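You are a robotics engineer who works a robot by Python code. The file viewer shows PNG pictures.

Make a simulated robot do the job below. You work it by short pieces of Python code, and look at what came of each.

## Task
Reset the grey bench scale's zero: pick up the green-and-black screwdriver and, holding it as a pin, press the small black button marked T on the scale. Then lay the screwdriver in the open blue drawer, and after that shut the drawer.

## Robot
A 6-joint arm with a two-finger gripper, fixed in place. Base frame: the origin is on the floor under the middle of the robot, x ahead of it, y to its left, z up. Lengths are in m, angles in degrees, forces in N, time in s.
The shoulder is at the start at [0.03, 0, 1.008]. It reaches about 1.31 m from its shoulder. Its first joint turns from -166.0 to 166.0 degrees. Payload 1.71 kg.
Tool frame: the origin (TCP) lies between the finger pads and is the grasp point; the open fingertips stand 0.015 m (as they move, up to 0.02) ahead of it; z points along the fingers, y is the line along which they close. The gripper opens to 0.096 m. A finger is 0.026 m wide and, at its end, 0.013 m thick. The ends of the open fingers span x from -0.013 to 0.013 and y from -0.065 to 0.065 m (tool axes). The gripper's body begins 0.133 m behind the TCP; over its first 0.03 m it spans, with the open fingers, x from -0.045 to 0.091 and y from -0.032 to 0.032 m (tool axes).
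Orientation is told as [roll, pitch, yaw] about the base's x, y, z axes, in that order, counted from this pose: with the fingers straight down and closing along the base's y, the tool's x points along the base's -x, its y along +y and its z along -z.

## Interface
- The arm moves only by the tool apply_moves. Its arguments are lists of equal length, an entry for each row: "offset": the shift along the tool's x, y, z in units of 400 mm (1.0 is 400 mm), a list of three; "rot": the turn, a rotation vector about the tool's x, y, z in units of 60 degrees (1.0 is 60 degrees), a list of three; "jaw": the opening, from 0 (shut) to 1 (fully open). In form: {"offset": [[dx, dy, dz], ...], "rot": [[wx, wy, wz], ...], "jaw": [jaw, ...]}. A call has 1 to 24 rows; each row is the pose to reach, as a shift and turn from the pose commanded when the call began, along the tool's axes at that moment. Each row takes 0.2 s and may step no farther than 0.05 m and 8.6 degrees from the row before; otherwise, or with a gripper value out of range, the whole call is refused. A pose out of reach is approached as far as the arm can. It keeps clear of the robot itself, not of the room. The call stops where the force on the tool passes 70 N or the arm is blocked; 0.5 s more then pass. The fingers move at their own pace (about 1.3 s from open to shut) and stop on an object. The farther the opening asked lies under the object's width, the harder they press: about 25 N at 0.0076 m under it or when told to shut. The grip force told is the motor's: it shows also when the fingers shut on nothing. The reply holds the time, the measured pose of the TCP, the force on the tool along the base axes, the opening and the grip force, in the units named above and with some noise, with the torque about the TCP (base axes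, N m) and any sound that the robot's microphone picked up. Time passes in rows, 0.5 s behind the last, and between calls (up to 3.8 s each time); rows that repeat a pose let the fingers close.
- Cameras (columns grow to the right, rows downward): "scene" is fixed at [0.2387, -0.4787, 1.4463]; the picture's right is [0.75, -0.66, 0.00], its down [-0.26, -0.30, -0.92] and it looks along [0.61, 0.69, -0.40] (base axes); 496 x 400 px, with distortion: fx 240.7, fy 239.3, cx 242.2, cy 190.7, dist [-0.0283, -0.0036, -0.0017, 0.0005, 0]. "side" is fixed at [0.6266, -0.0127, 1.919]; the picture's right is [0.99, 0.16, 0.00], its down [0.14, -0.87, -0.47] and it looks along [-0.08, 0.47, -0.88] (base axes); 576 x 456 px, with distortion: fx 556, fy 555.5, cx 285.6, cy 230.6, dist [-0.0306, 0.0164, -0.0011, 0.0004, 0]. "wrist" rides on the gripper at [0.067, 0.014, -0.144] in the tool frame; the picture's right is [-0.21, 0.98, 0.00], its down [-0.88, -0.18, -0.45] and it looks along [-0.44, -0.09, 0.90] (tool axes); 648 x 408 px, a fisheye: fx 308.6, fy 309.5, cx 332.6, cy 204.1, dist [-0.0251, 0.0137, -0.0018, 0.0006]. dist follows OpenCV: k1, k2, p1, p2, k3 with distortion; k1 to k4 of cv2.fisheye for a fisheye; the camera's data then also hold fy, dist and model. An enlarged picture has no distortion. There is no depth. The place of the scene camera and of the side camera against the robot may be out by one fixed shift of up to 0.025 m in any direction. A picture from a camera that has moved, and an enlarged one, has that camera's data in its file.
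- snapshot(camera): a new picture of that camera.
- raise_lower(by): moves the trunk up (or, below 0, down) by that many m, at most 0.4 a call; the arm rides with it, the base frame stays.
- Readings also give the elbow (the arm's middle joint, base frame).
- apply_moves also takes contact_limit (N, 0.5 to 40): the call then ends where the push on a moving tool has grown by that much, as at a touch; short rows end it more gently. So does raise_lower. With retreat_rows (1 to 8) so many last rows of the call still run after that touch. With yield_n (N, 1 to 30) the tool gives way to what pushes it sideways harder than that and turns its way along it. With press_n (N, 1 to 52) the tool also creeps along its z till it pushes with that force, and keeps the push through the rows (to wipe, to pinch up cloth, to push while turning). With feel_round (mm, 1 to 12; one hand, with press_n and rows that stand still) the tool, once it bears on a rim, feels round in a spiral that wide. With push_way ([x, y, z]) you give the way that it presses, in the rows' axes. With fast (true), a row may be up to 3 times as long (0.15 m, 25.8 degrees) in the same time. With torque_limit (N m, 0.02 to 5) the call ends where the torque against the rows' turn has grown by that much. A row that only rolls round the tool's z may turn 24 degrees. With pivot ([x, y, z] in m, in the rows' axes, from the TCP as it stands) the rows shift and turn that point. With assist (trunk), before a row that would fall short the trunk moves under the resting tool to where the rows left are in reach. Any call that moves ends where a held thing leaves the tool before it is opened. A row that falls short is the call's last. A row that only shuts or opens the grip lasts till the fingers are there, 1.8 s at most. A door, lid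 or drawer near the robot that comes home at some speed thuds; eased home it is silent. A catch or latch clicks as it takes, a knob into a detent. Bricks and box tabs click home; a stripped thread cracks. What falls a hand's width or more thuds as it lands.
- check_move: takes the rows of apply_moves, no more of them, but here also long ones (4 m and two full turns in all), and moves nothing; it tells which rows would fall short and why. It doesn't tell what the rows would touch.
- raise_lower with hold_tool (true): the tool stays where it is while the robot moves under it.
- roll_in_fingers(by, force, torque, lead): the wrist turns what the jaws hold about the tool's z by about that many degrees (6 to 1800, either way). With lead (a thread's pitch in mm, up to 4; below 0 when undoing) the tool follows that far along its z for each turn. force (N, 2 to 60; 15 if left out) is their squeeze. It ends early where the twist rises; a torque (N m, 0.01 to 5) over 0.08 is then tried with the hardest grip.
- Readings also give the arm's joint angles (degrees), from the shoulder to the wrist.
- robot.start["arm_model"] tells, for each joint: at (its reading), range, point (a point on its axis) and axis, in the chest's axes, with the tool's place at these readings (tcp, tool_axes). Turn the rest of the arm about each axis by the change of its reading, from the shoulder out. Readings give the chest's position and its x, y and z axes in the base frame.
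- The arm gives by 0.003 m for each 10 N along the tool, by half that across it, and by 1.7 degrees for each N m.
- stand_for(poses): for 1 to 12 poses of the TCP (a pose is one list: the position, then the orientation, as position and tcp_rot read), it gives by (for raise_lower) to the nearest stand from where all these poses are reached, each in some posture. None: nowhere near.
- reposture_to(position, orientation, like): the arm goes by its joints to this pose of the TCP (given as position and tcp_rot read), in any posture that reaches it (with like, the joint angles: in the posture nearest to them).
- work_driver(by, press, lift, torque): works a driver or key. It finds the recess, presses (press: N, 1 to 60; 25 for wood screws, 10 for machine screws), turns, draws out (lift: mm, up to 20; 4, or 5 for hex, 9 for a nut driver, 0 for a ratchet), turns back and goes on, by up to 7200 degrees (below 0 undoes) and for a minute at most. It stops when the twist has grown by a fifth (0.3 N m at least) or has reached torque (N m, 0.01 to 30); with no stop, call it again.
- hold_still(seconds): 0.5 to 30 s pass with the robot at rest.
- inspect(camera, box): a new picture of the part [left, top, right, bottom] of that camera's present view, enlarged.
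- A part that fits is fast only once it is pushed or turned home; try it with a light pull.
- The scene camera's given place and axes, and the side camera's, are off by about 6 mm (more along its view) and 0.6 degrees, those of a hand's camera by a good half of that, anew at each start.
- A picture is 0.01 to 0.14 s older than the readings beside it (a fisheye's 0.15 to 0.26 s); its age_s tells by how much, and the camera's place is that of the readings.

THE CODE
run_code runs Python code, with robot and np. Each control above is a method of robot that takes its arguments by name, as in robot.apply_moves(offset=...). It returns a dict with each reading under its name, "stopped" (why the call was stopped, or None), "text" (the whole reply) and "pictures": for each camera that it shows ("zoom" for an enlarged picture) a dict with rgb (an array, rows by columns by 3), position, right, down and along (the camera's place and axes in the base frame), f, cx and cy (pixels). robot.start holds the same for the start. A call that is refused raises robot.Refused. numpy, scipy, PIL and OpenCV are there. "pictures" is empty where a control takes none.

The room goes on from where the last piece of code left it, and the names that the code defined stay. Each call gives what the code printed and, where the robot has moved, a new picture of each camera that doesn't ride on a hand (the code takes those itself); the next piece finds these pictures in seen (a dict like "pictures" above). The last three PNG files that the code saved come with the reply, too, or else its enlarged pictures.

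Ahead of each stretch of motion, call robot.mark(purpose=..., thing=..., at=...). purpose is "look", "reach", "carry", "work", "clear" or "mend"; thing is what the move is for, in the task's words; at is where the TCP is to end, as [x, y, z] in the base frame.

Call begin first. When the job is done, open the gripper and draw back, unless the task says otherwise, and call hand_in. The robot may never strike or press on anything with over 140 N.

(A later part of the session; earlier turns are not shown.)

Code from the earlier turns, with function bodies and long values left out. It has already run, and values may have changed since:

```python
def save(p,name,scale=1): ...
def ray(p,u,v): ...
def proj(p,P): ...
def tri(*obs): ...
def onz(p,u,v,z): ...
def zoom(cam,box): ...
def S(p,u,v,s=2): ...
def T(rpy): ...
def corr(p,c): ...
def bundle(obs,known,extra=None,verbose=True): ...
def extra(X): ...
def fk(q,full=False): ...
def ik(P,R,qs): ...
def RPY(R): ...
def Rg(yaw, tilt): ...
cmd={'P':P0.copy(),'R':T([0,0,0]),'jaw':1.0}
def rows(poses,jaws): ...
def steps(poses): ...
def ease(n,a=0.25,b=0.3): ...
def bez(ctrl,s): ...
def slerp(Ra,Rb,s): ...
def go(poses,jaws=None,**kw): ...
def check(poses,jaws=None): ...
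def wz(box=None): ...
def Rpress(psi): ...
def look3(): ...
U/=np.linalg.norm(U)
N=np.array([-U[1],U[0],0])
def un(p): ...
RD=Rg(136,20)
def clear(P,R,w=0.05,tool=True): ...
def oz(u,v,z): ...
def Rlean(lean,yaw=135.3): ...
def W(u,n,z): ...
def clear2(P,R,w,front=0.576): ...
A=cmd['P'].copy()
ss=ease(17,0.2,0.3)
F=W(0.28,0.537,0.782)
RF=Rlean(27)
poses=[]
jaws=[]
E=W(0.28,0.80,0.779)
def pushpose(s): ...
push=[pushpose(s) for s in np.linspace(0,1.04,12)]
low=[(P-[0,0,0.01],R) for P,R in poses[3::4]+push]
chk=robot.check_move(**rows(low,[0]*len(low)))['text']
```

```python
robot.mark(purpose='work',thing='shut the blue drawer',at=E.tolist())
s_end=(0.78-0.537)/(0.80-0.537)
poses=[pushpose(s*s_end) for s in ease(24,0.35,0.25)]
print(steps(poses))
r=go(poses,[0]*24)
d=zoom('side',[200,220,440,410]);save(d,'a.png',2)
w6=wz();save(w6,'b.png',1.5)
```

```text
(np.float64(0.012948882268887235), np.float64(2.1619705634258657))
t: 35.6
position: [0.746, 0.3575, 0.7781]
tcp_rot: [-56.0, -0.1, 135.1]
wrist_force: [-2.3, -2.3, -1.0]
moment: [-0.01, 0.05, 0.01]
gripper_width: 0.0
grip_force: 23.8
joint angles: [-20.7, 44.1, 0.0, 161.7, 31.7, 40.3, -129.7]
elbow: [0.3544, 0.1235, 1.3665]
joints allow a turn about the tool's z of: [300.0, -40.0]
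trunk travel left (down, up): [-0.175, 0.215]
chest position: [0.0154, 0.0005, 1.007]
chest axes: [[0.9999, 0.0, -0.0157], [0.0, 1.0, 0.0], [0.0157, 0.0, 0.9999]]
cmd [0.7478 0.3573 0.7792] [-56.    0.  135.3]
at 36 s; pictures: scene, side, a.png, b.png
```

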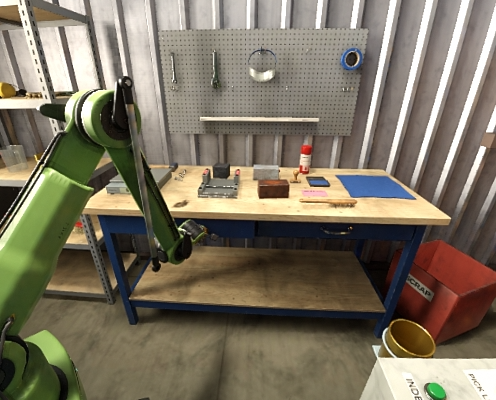

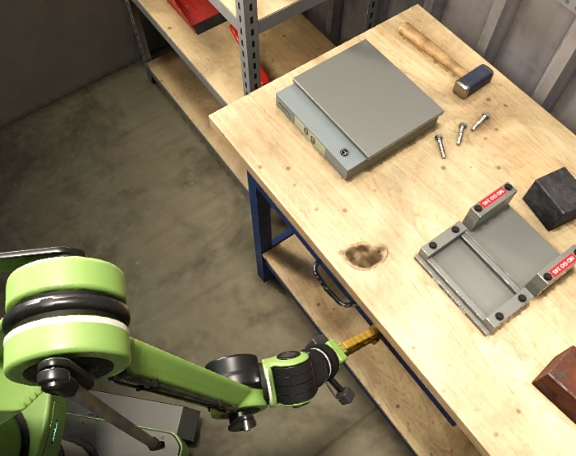

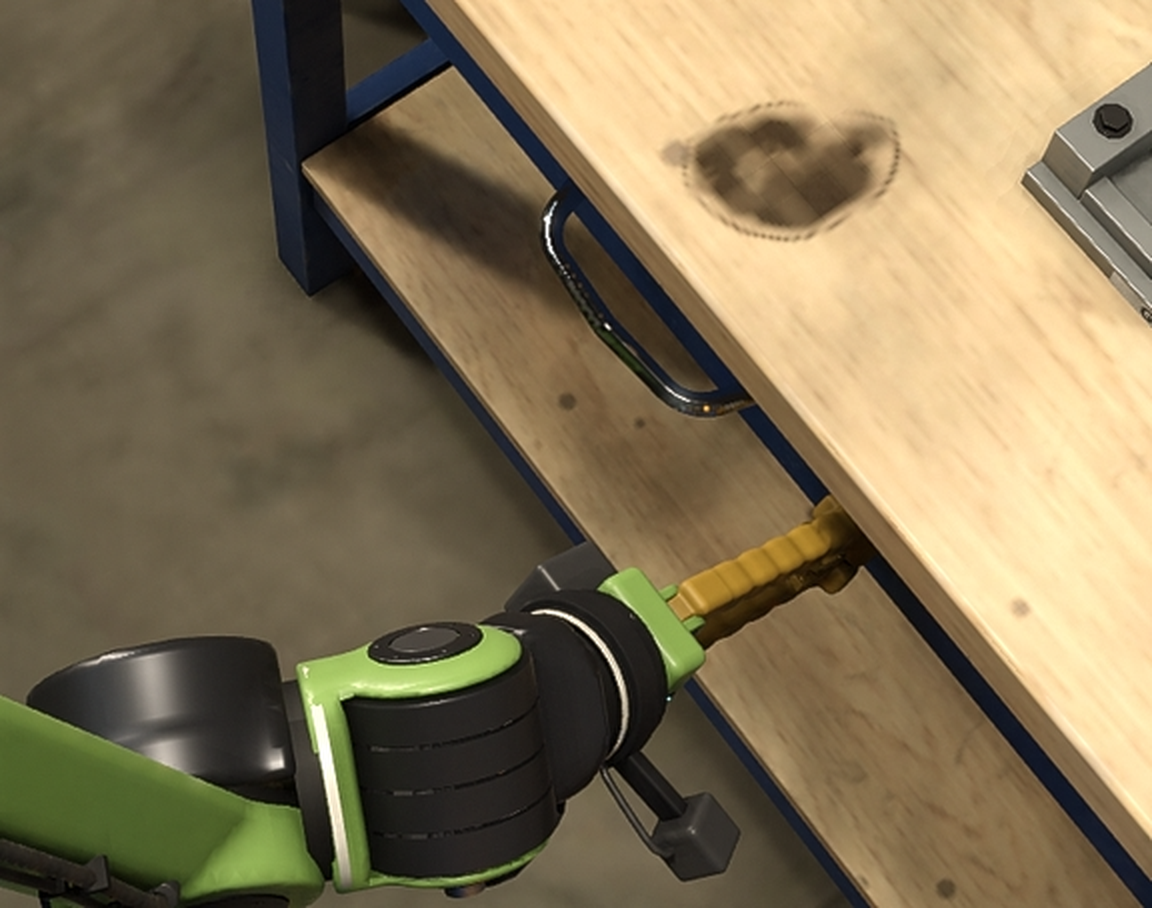

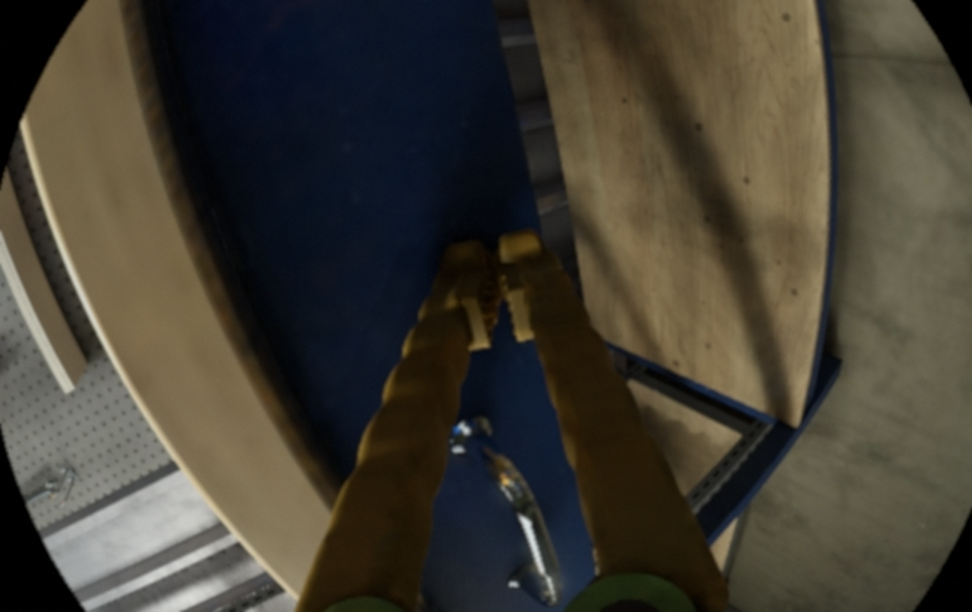

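```python
Ps=cmd['P'].copy();RE=cmd['R'].copy()
dn=np.cumsum([0.003,0.004,0.004,0.003,0.003]+[0.002]*9)
r=go([(Ps+N*d,RE) for d in dn],[0]*len(dn),contact_limit=9)
print(un(np.array(r['position'])))
z15=zoom('scene',[195,205,320,270]);z15['cam']='scene';save(z15,'a.png',2.5)
z16=zoom('side',[200,220,440,410]);z16['cam']='side';save(z16,'b.png',2)
```

```text
t: 38.5
position: [0.7635, 0.3745, 0.7783]
tcp_rot: [-56.0, 0.0, 135.0]
wrist_force: [0.1, 0.6, -0.1]
moment: [-0.02, -0.01, 0.0]
gripper_width: 0.0
grip_force: 23.9
joint angles: [-21.7, 45.1, 0.0, 159.5, 30.7, 39.8, -128.4]
elbow: [0.3545, 0.1282, 1.363]
joints allow a turn about the tool's z of: [300.0, -40.0]
trunk travel left (down, up): [-0.175, 0.215]
chest position: [0.0155, 0.0005, 1.007]
chest axes: [[0.9999, 0.0, -0.0158], [0.0, 1.0, 0.0], [0.0158, 0.0, 0.9999]]
heard: click
stopped in row 12: the force on the tool changed by as much as was asked; the commanded pose now lies on the row's line, as far along as the tool got
cmd [0.7635 0.3745 0.7783] [-56.   0. 135.]
[0.279  0.8033 0.7783]
at 39 s; pictures: scene, side, a.png, b.png
```

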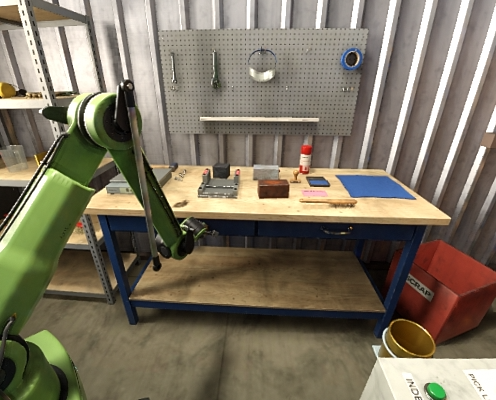

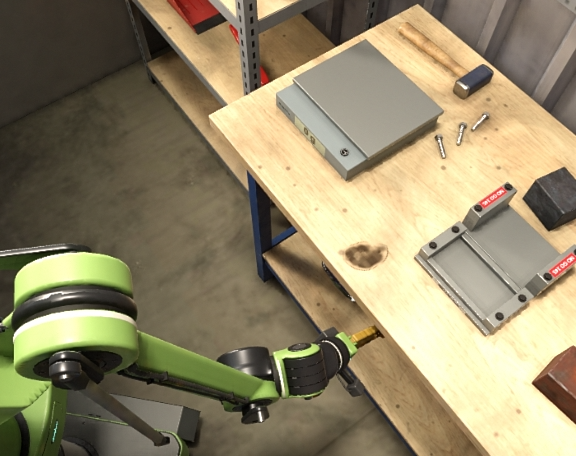

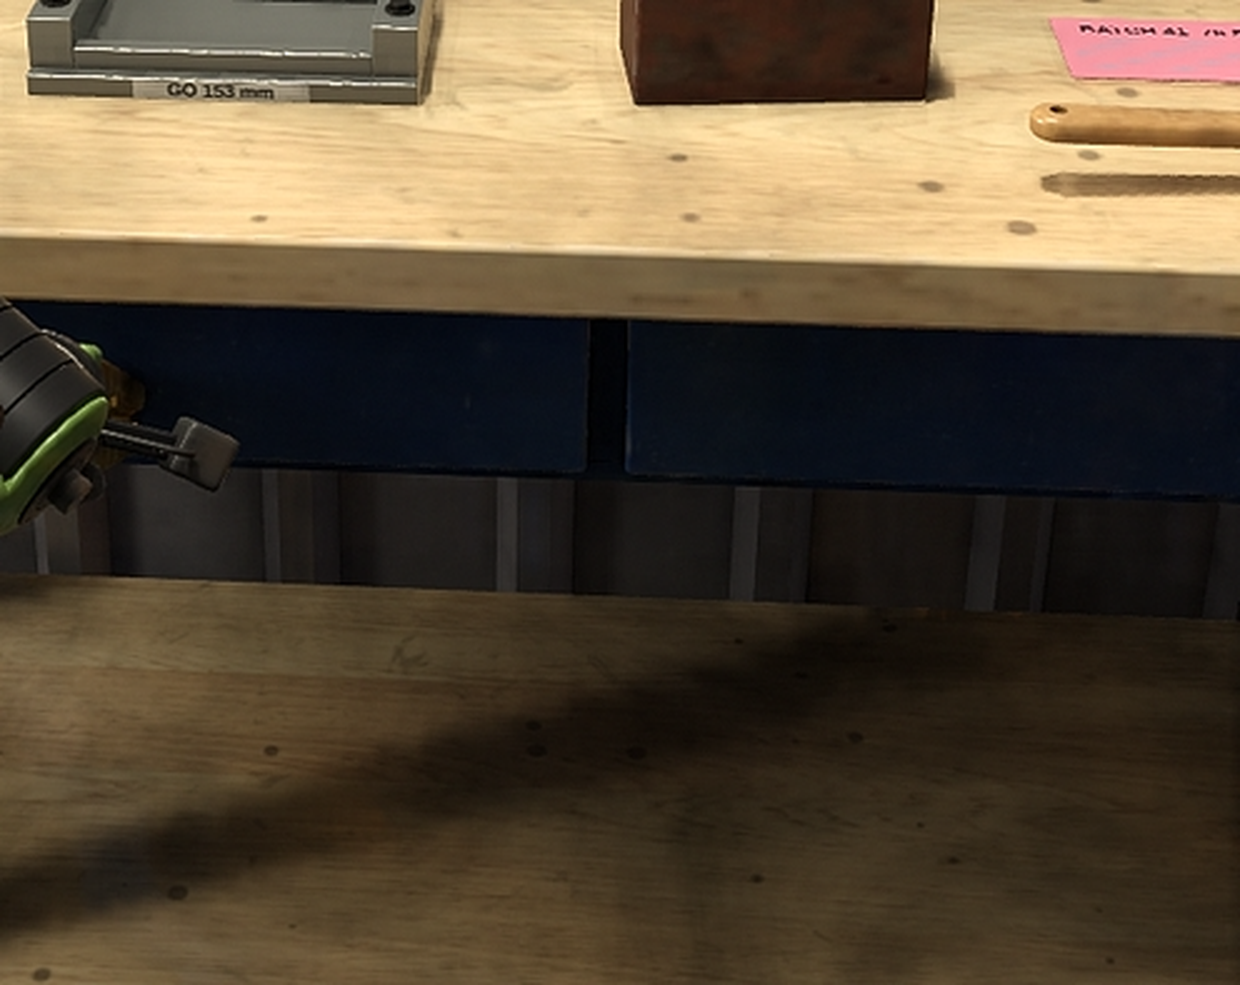

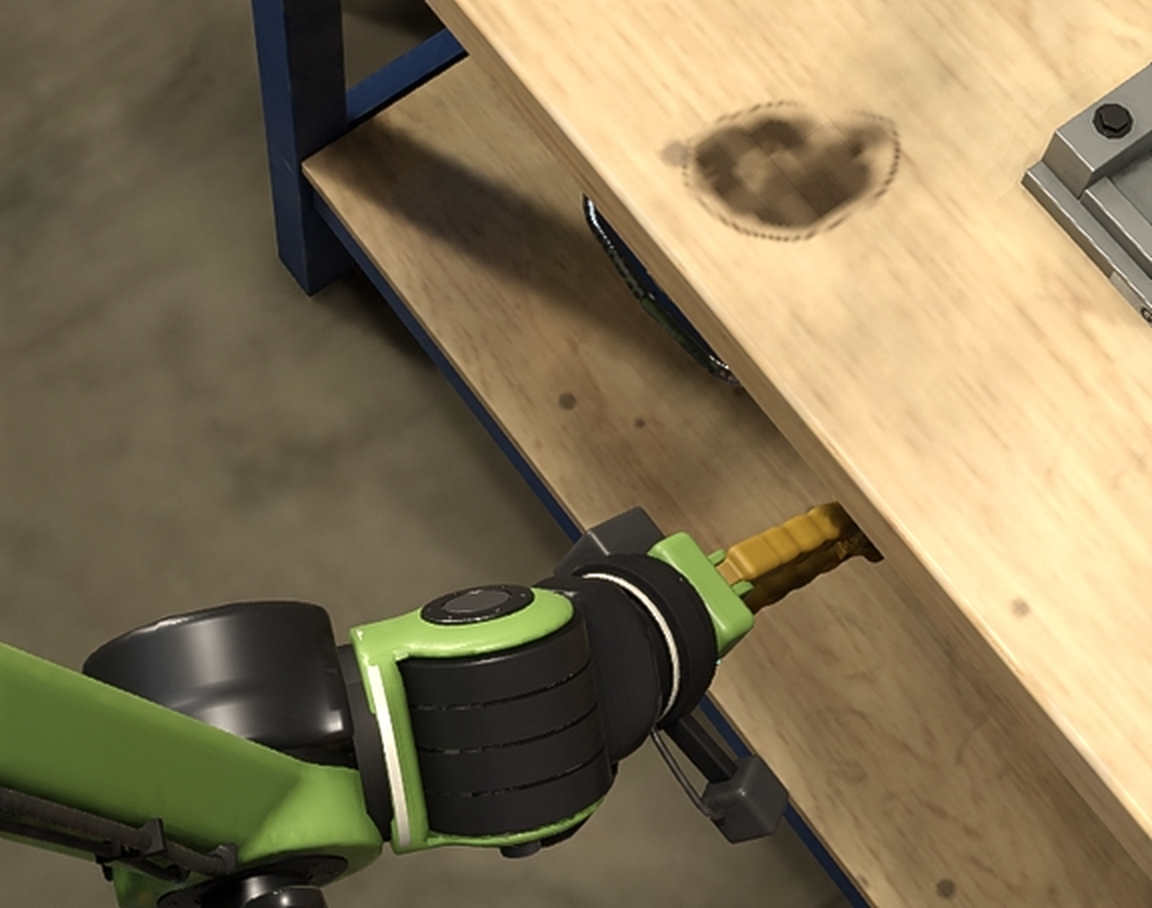

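```python
cmd['P']=W(0.28,0.8035,0.7792);cmd['R']=RE.copy();Ps=cmd['P'].copy();Pe=W(0.28,0.61,0.96)
ss=ease(12,0.3,0.35);poses=[];jaws=[]
for s in ss:
    P=bez([Ps,Ps+W(0,-0.11,0.05),Pe],s);R=slerp(RE,Rlean(35),s*s*(3-2*s));j=float(np.clip((s-0.3)/0.6,0,1))
    poses.append((P,R));jaws.append(j)
print([clear2(P,R,0.017+0.048*j,front=0.826)['bench'] for (P,R),j in zip(poses,jaws)],steps(poses))
chk=robot.check_move(**rows(poses,jaws))['text'];print(chk)
if chk.startswith('every row'):
    robot.mark(purpose='clear',thing='shut blue drawer',at=Pe.tolist())
    r=go(poses,jaws)
save(zoom('scene',[195,205,320,270]),'a.png',2.5)
save(zoom('side',[230,0,576,300]),'b.png',2)
save(zoom('side',[295,105,391,185]),'c.png',1.5)
```

```text
[0.021, 0.022, 0.023, 0.035, 0.028, 0.028, 0.042, 0.057, 0.078, 0.1, 0.117, 0.123] (np.float64(0.030405287827332133), np.float64(3.398482258573914))
every row is in reach
t: 41.4
position: [0.6283, 0.2383, 0.9593]
tcp_rot: [-34.9, 0.0, 135.4]
wrist_force: [-0.7, 1.0, -0.2]
moment: [0.01, 0.03, 0.01]
gripper_width: 0.096
grip_force: 0.1
joint angles: [-15.8, 8.4, 0.0, 135.3, 19.0, 59.4, -125.1]
elbow: [0.0977, 0.0199, 1.5007]
joints allow a turn about the tool's z of: [290.0, -40.0]
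trunk travel left (down, up): [-0.175, 0.215]
chest position: [0.0155, 0.0005, 1.007]
chest axes: [[0.9999, 0.0, -0.0158], [0.0, 1.0, -0.0001], [0.0158, 0.0001, 0.9999]]
cmd [0.6282 0.2365 0.96  ] [-35.    0.  135.3]
at 41 s; pictures: scene, side, a.png, b.png, c.png
```

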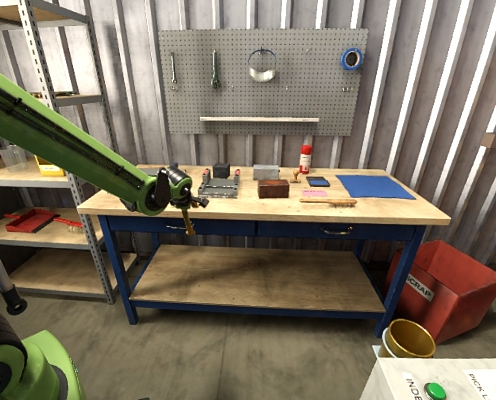

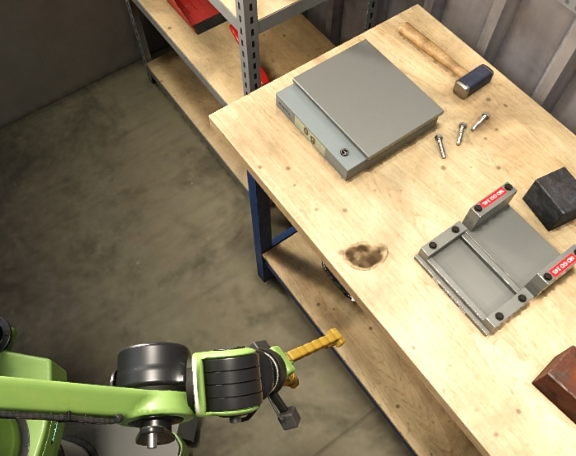

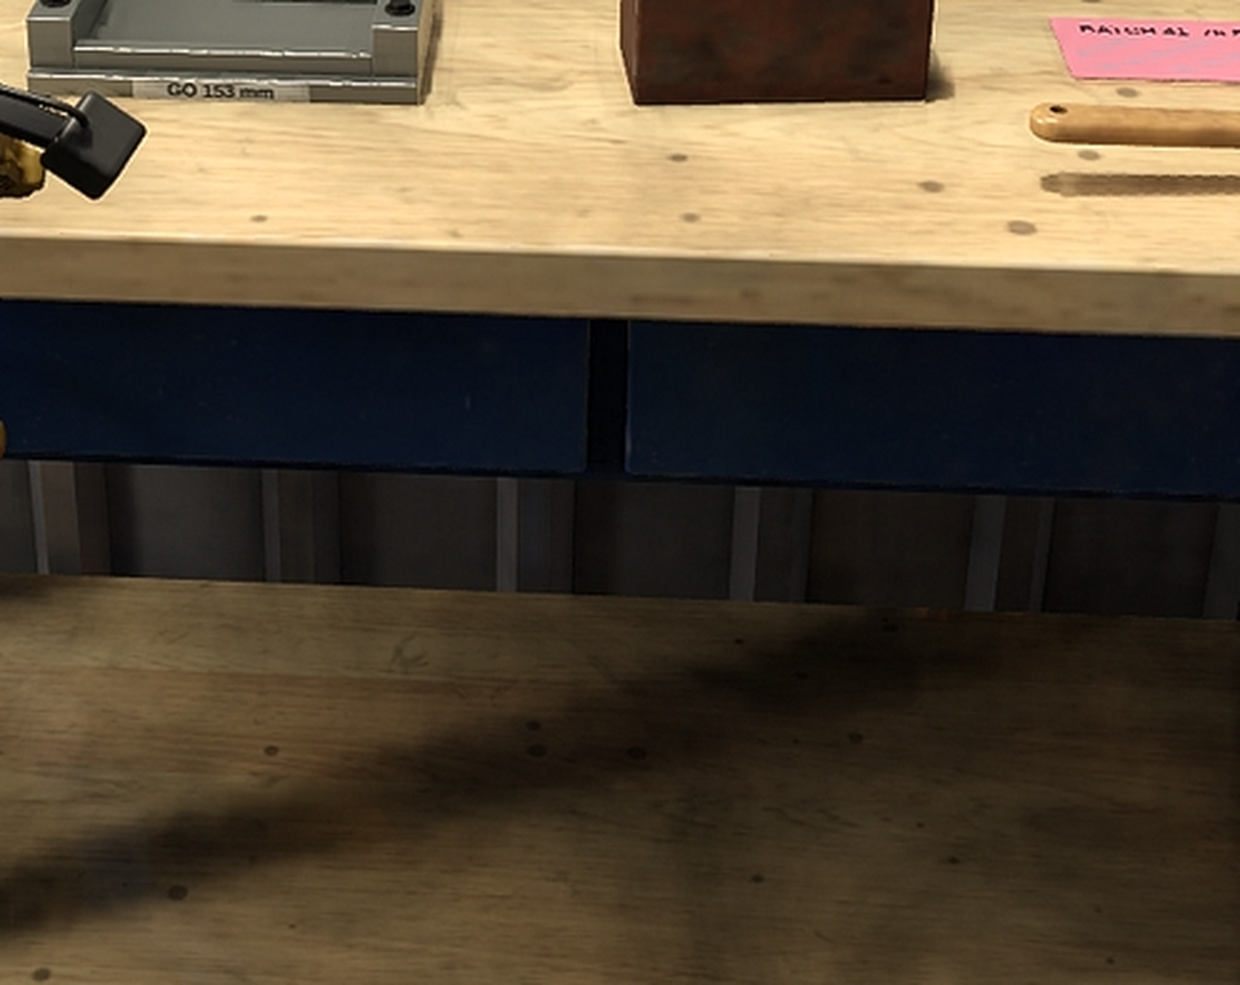

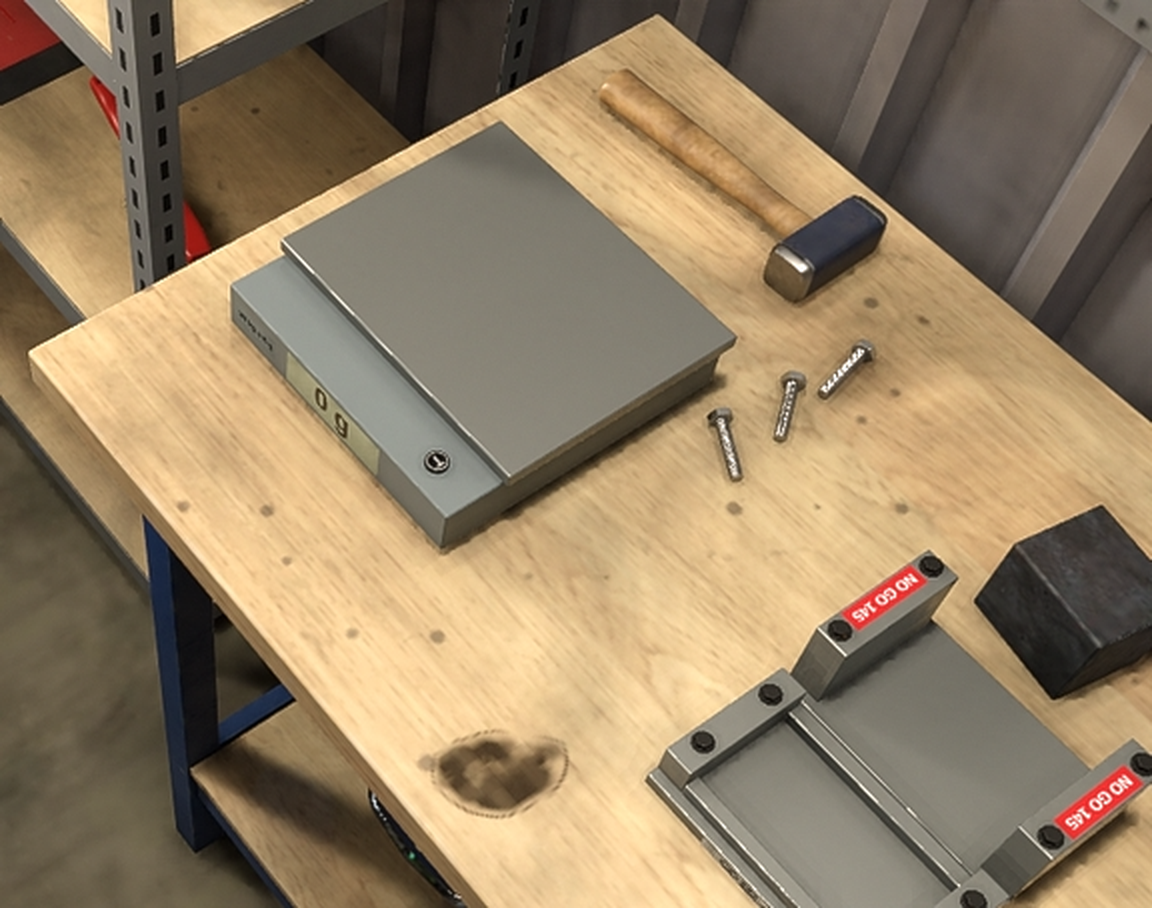

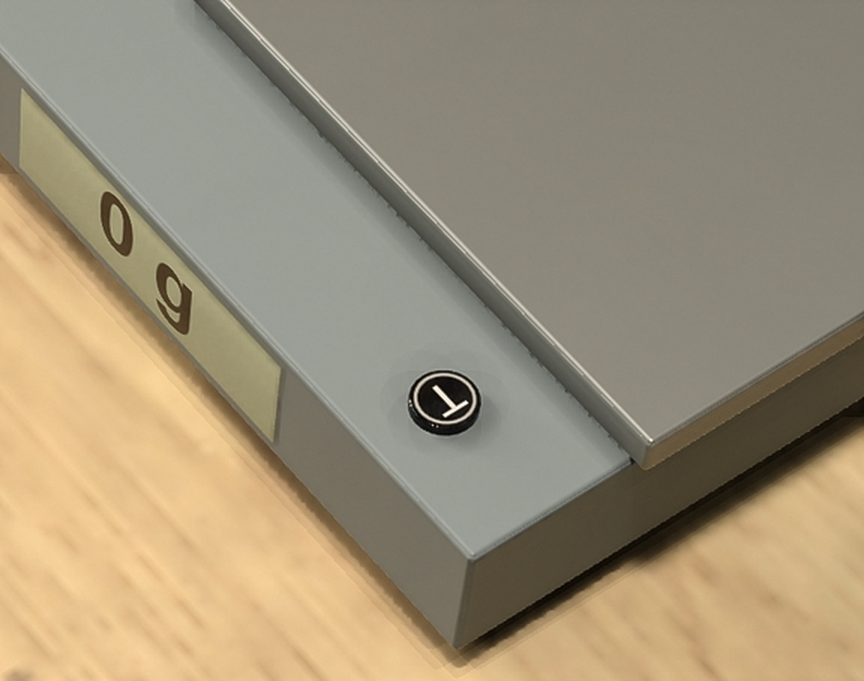

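Request:
hand_in()

```text
Handed in.
```

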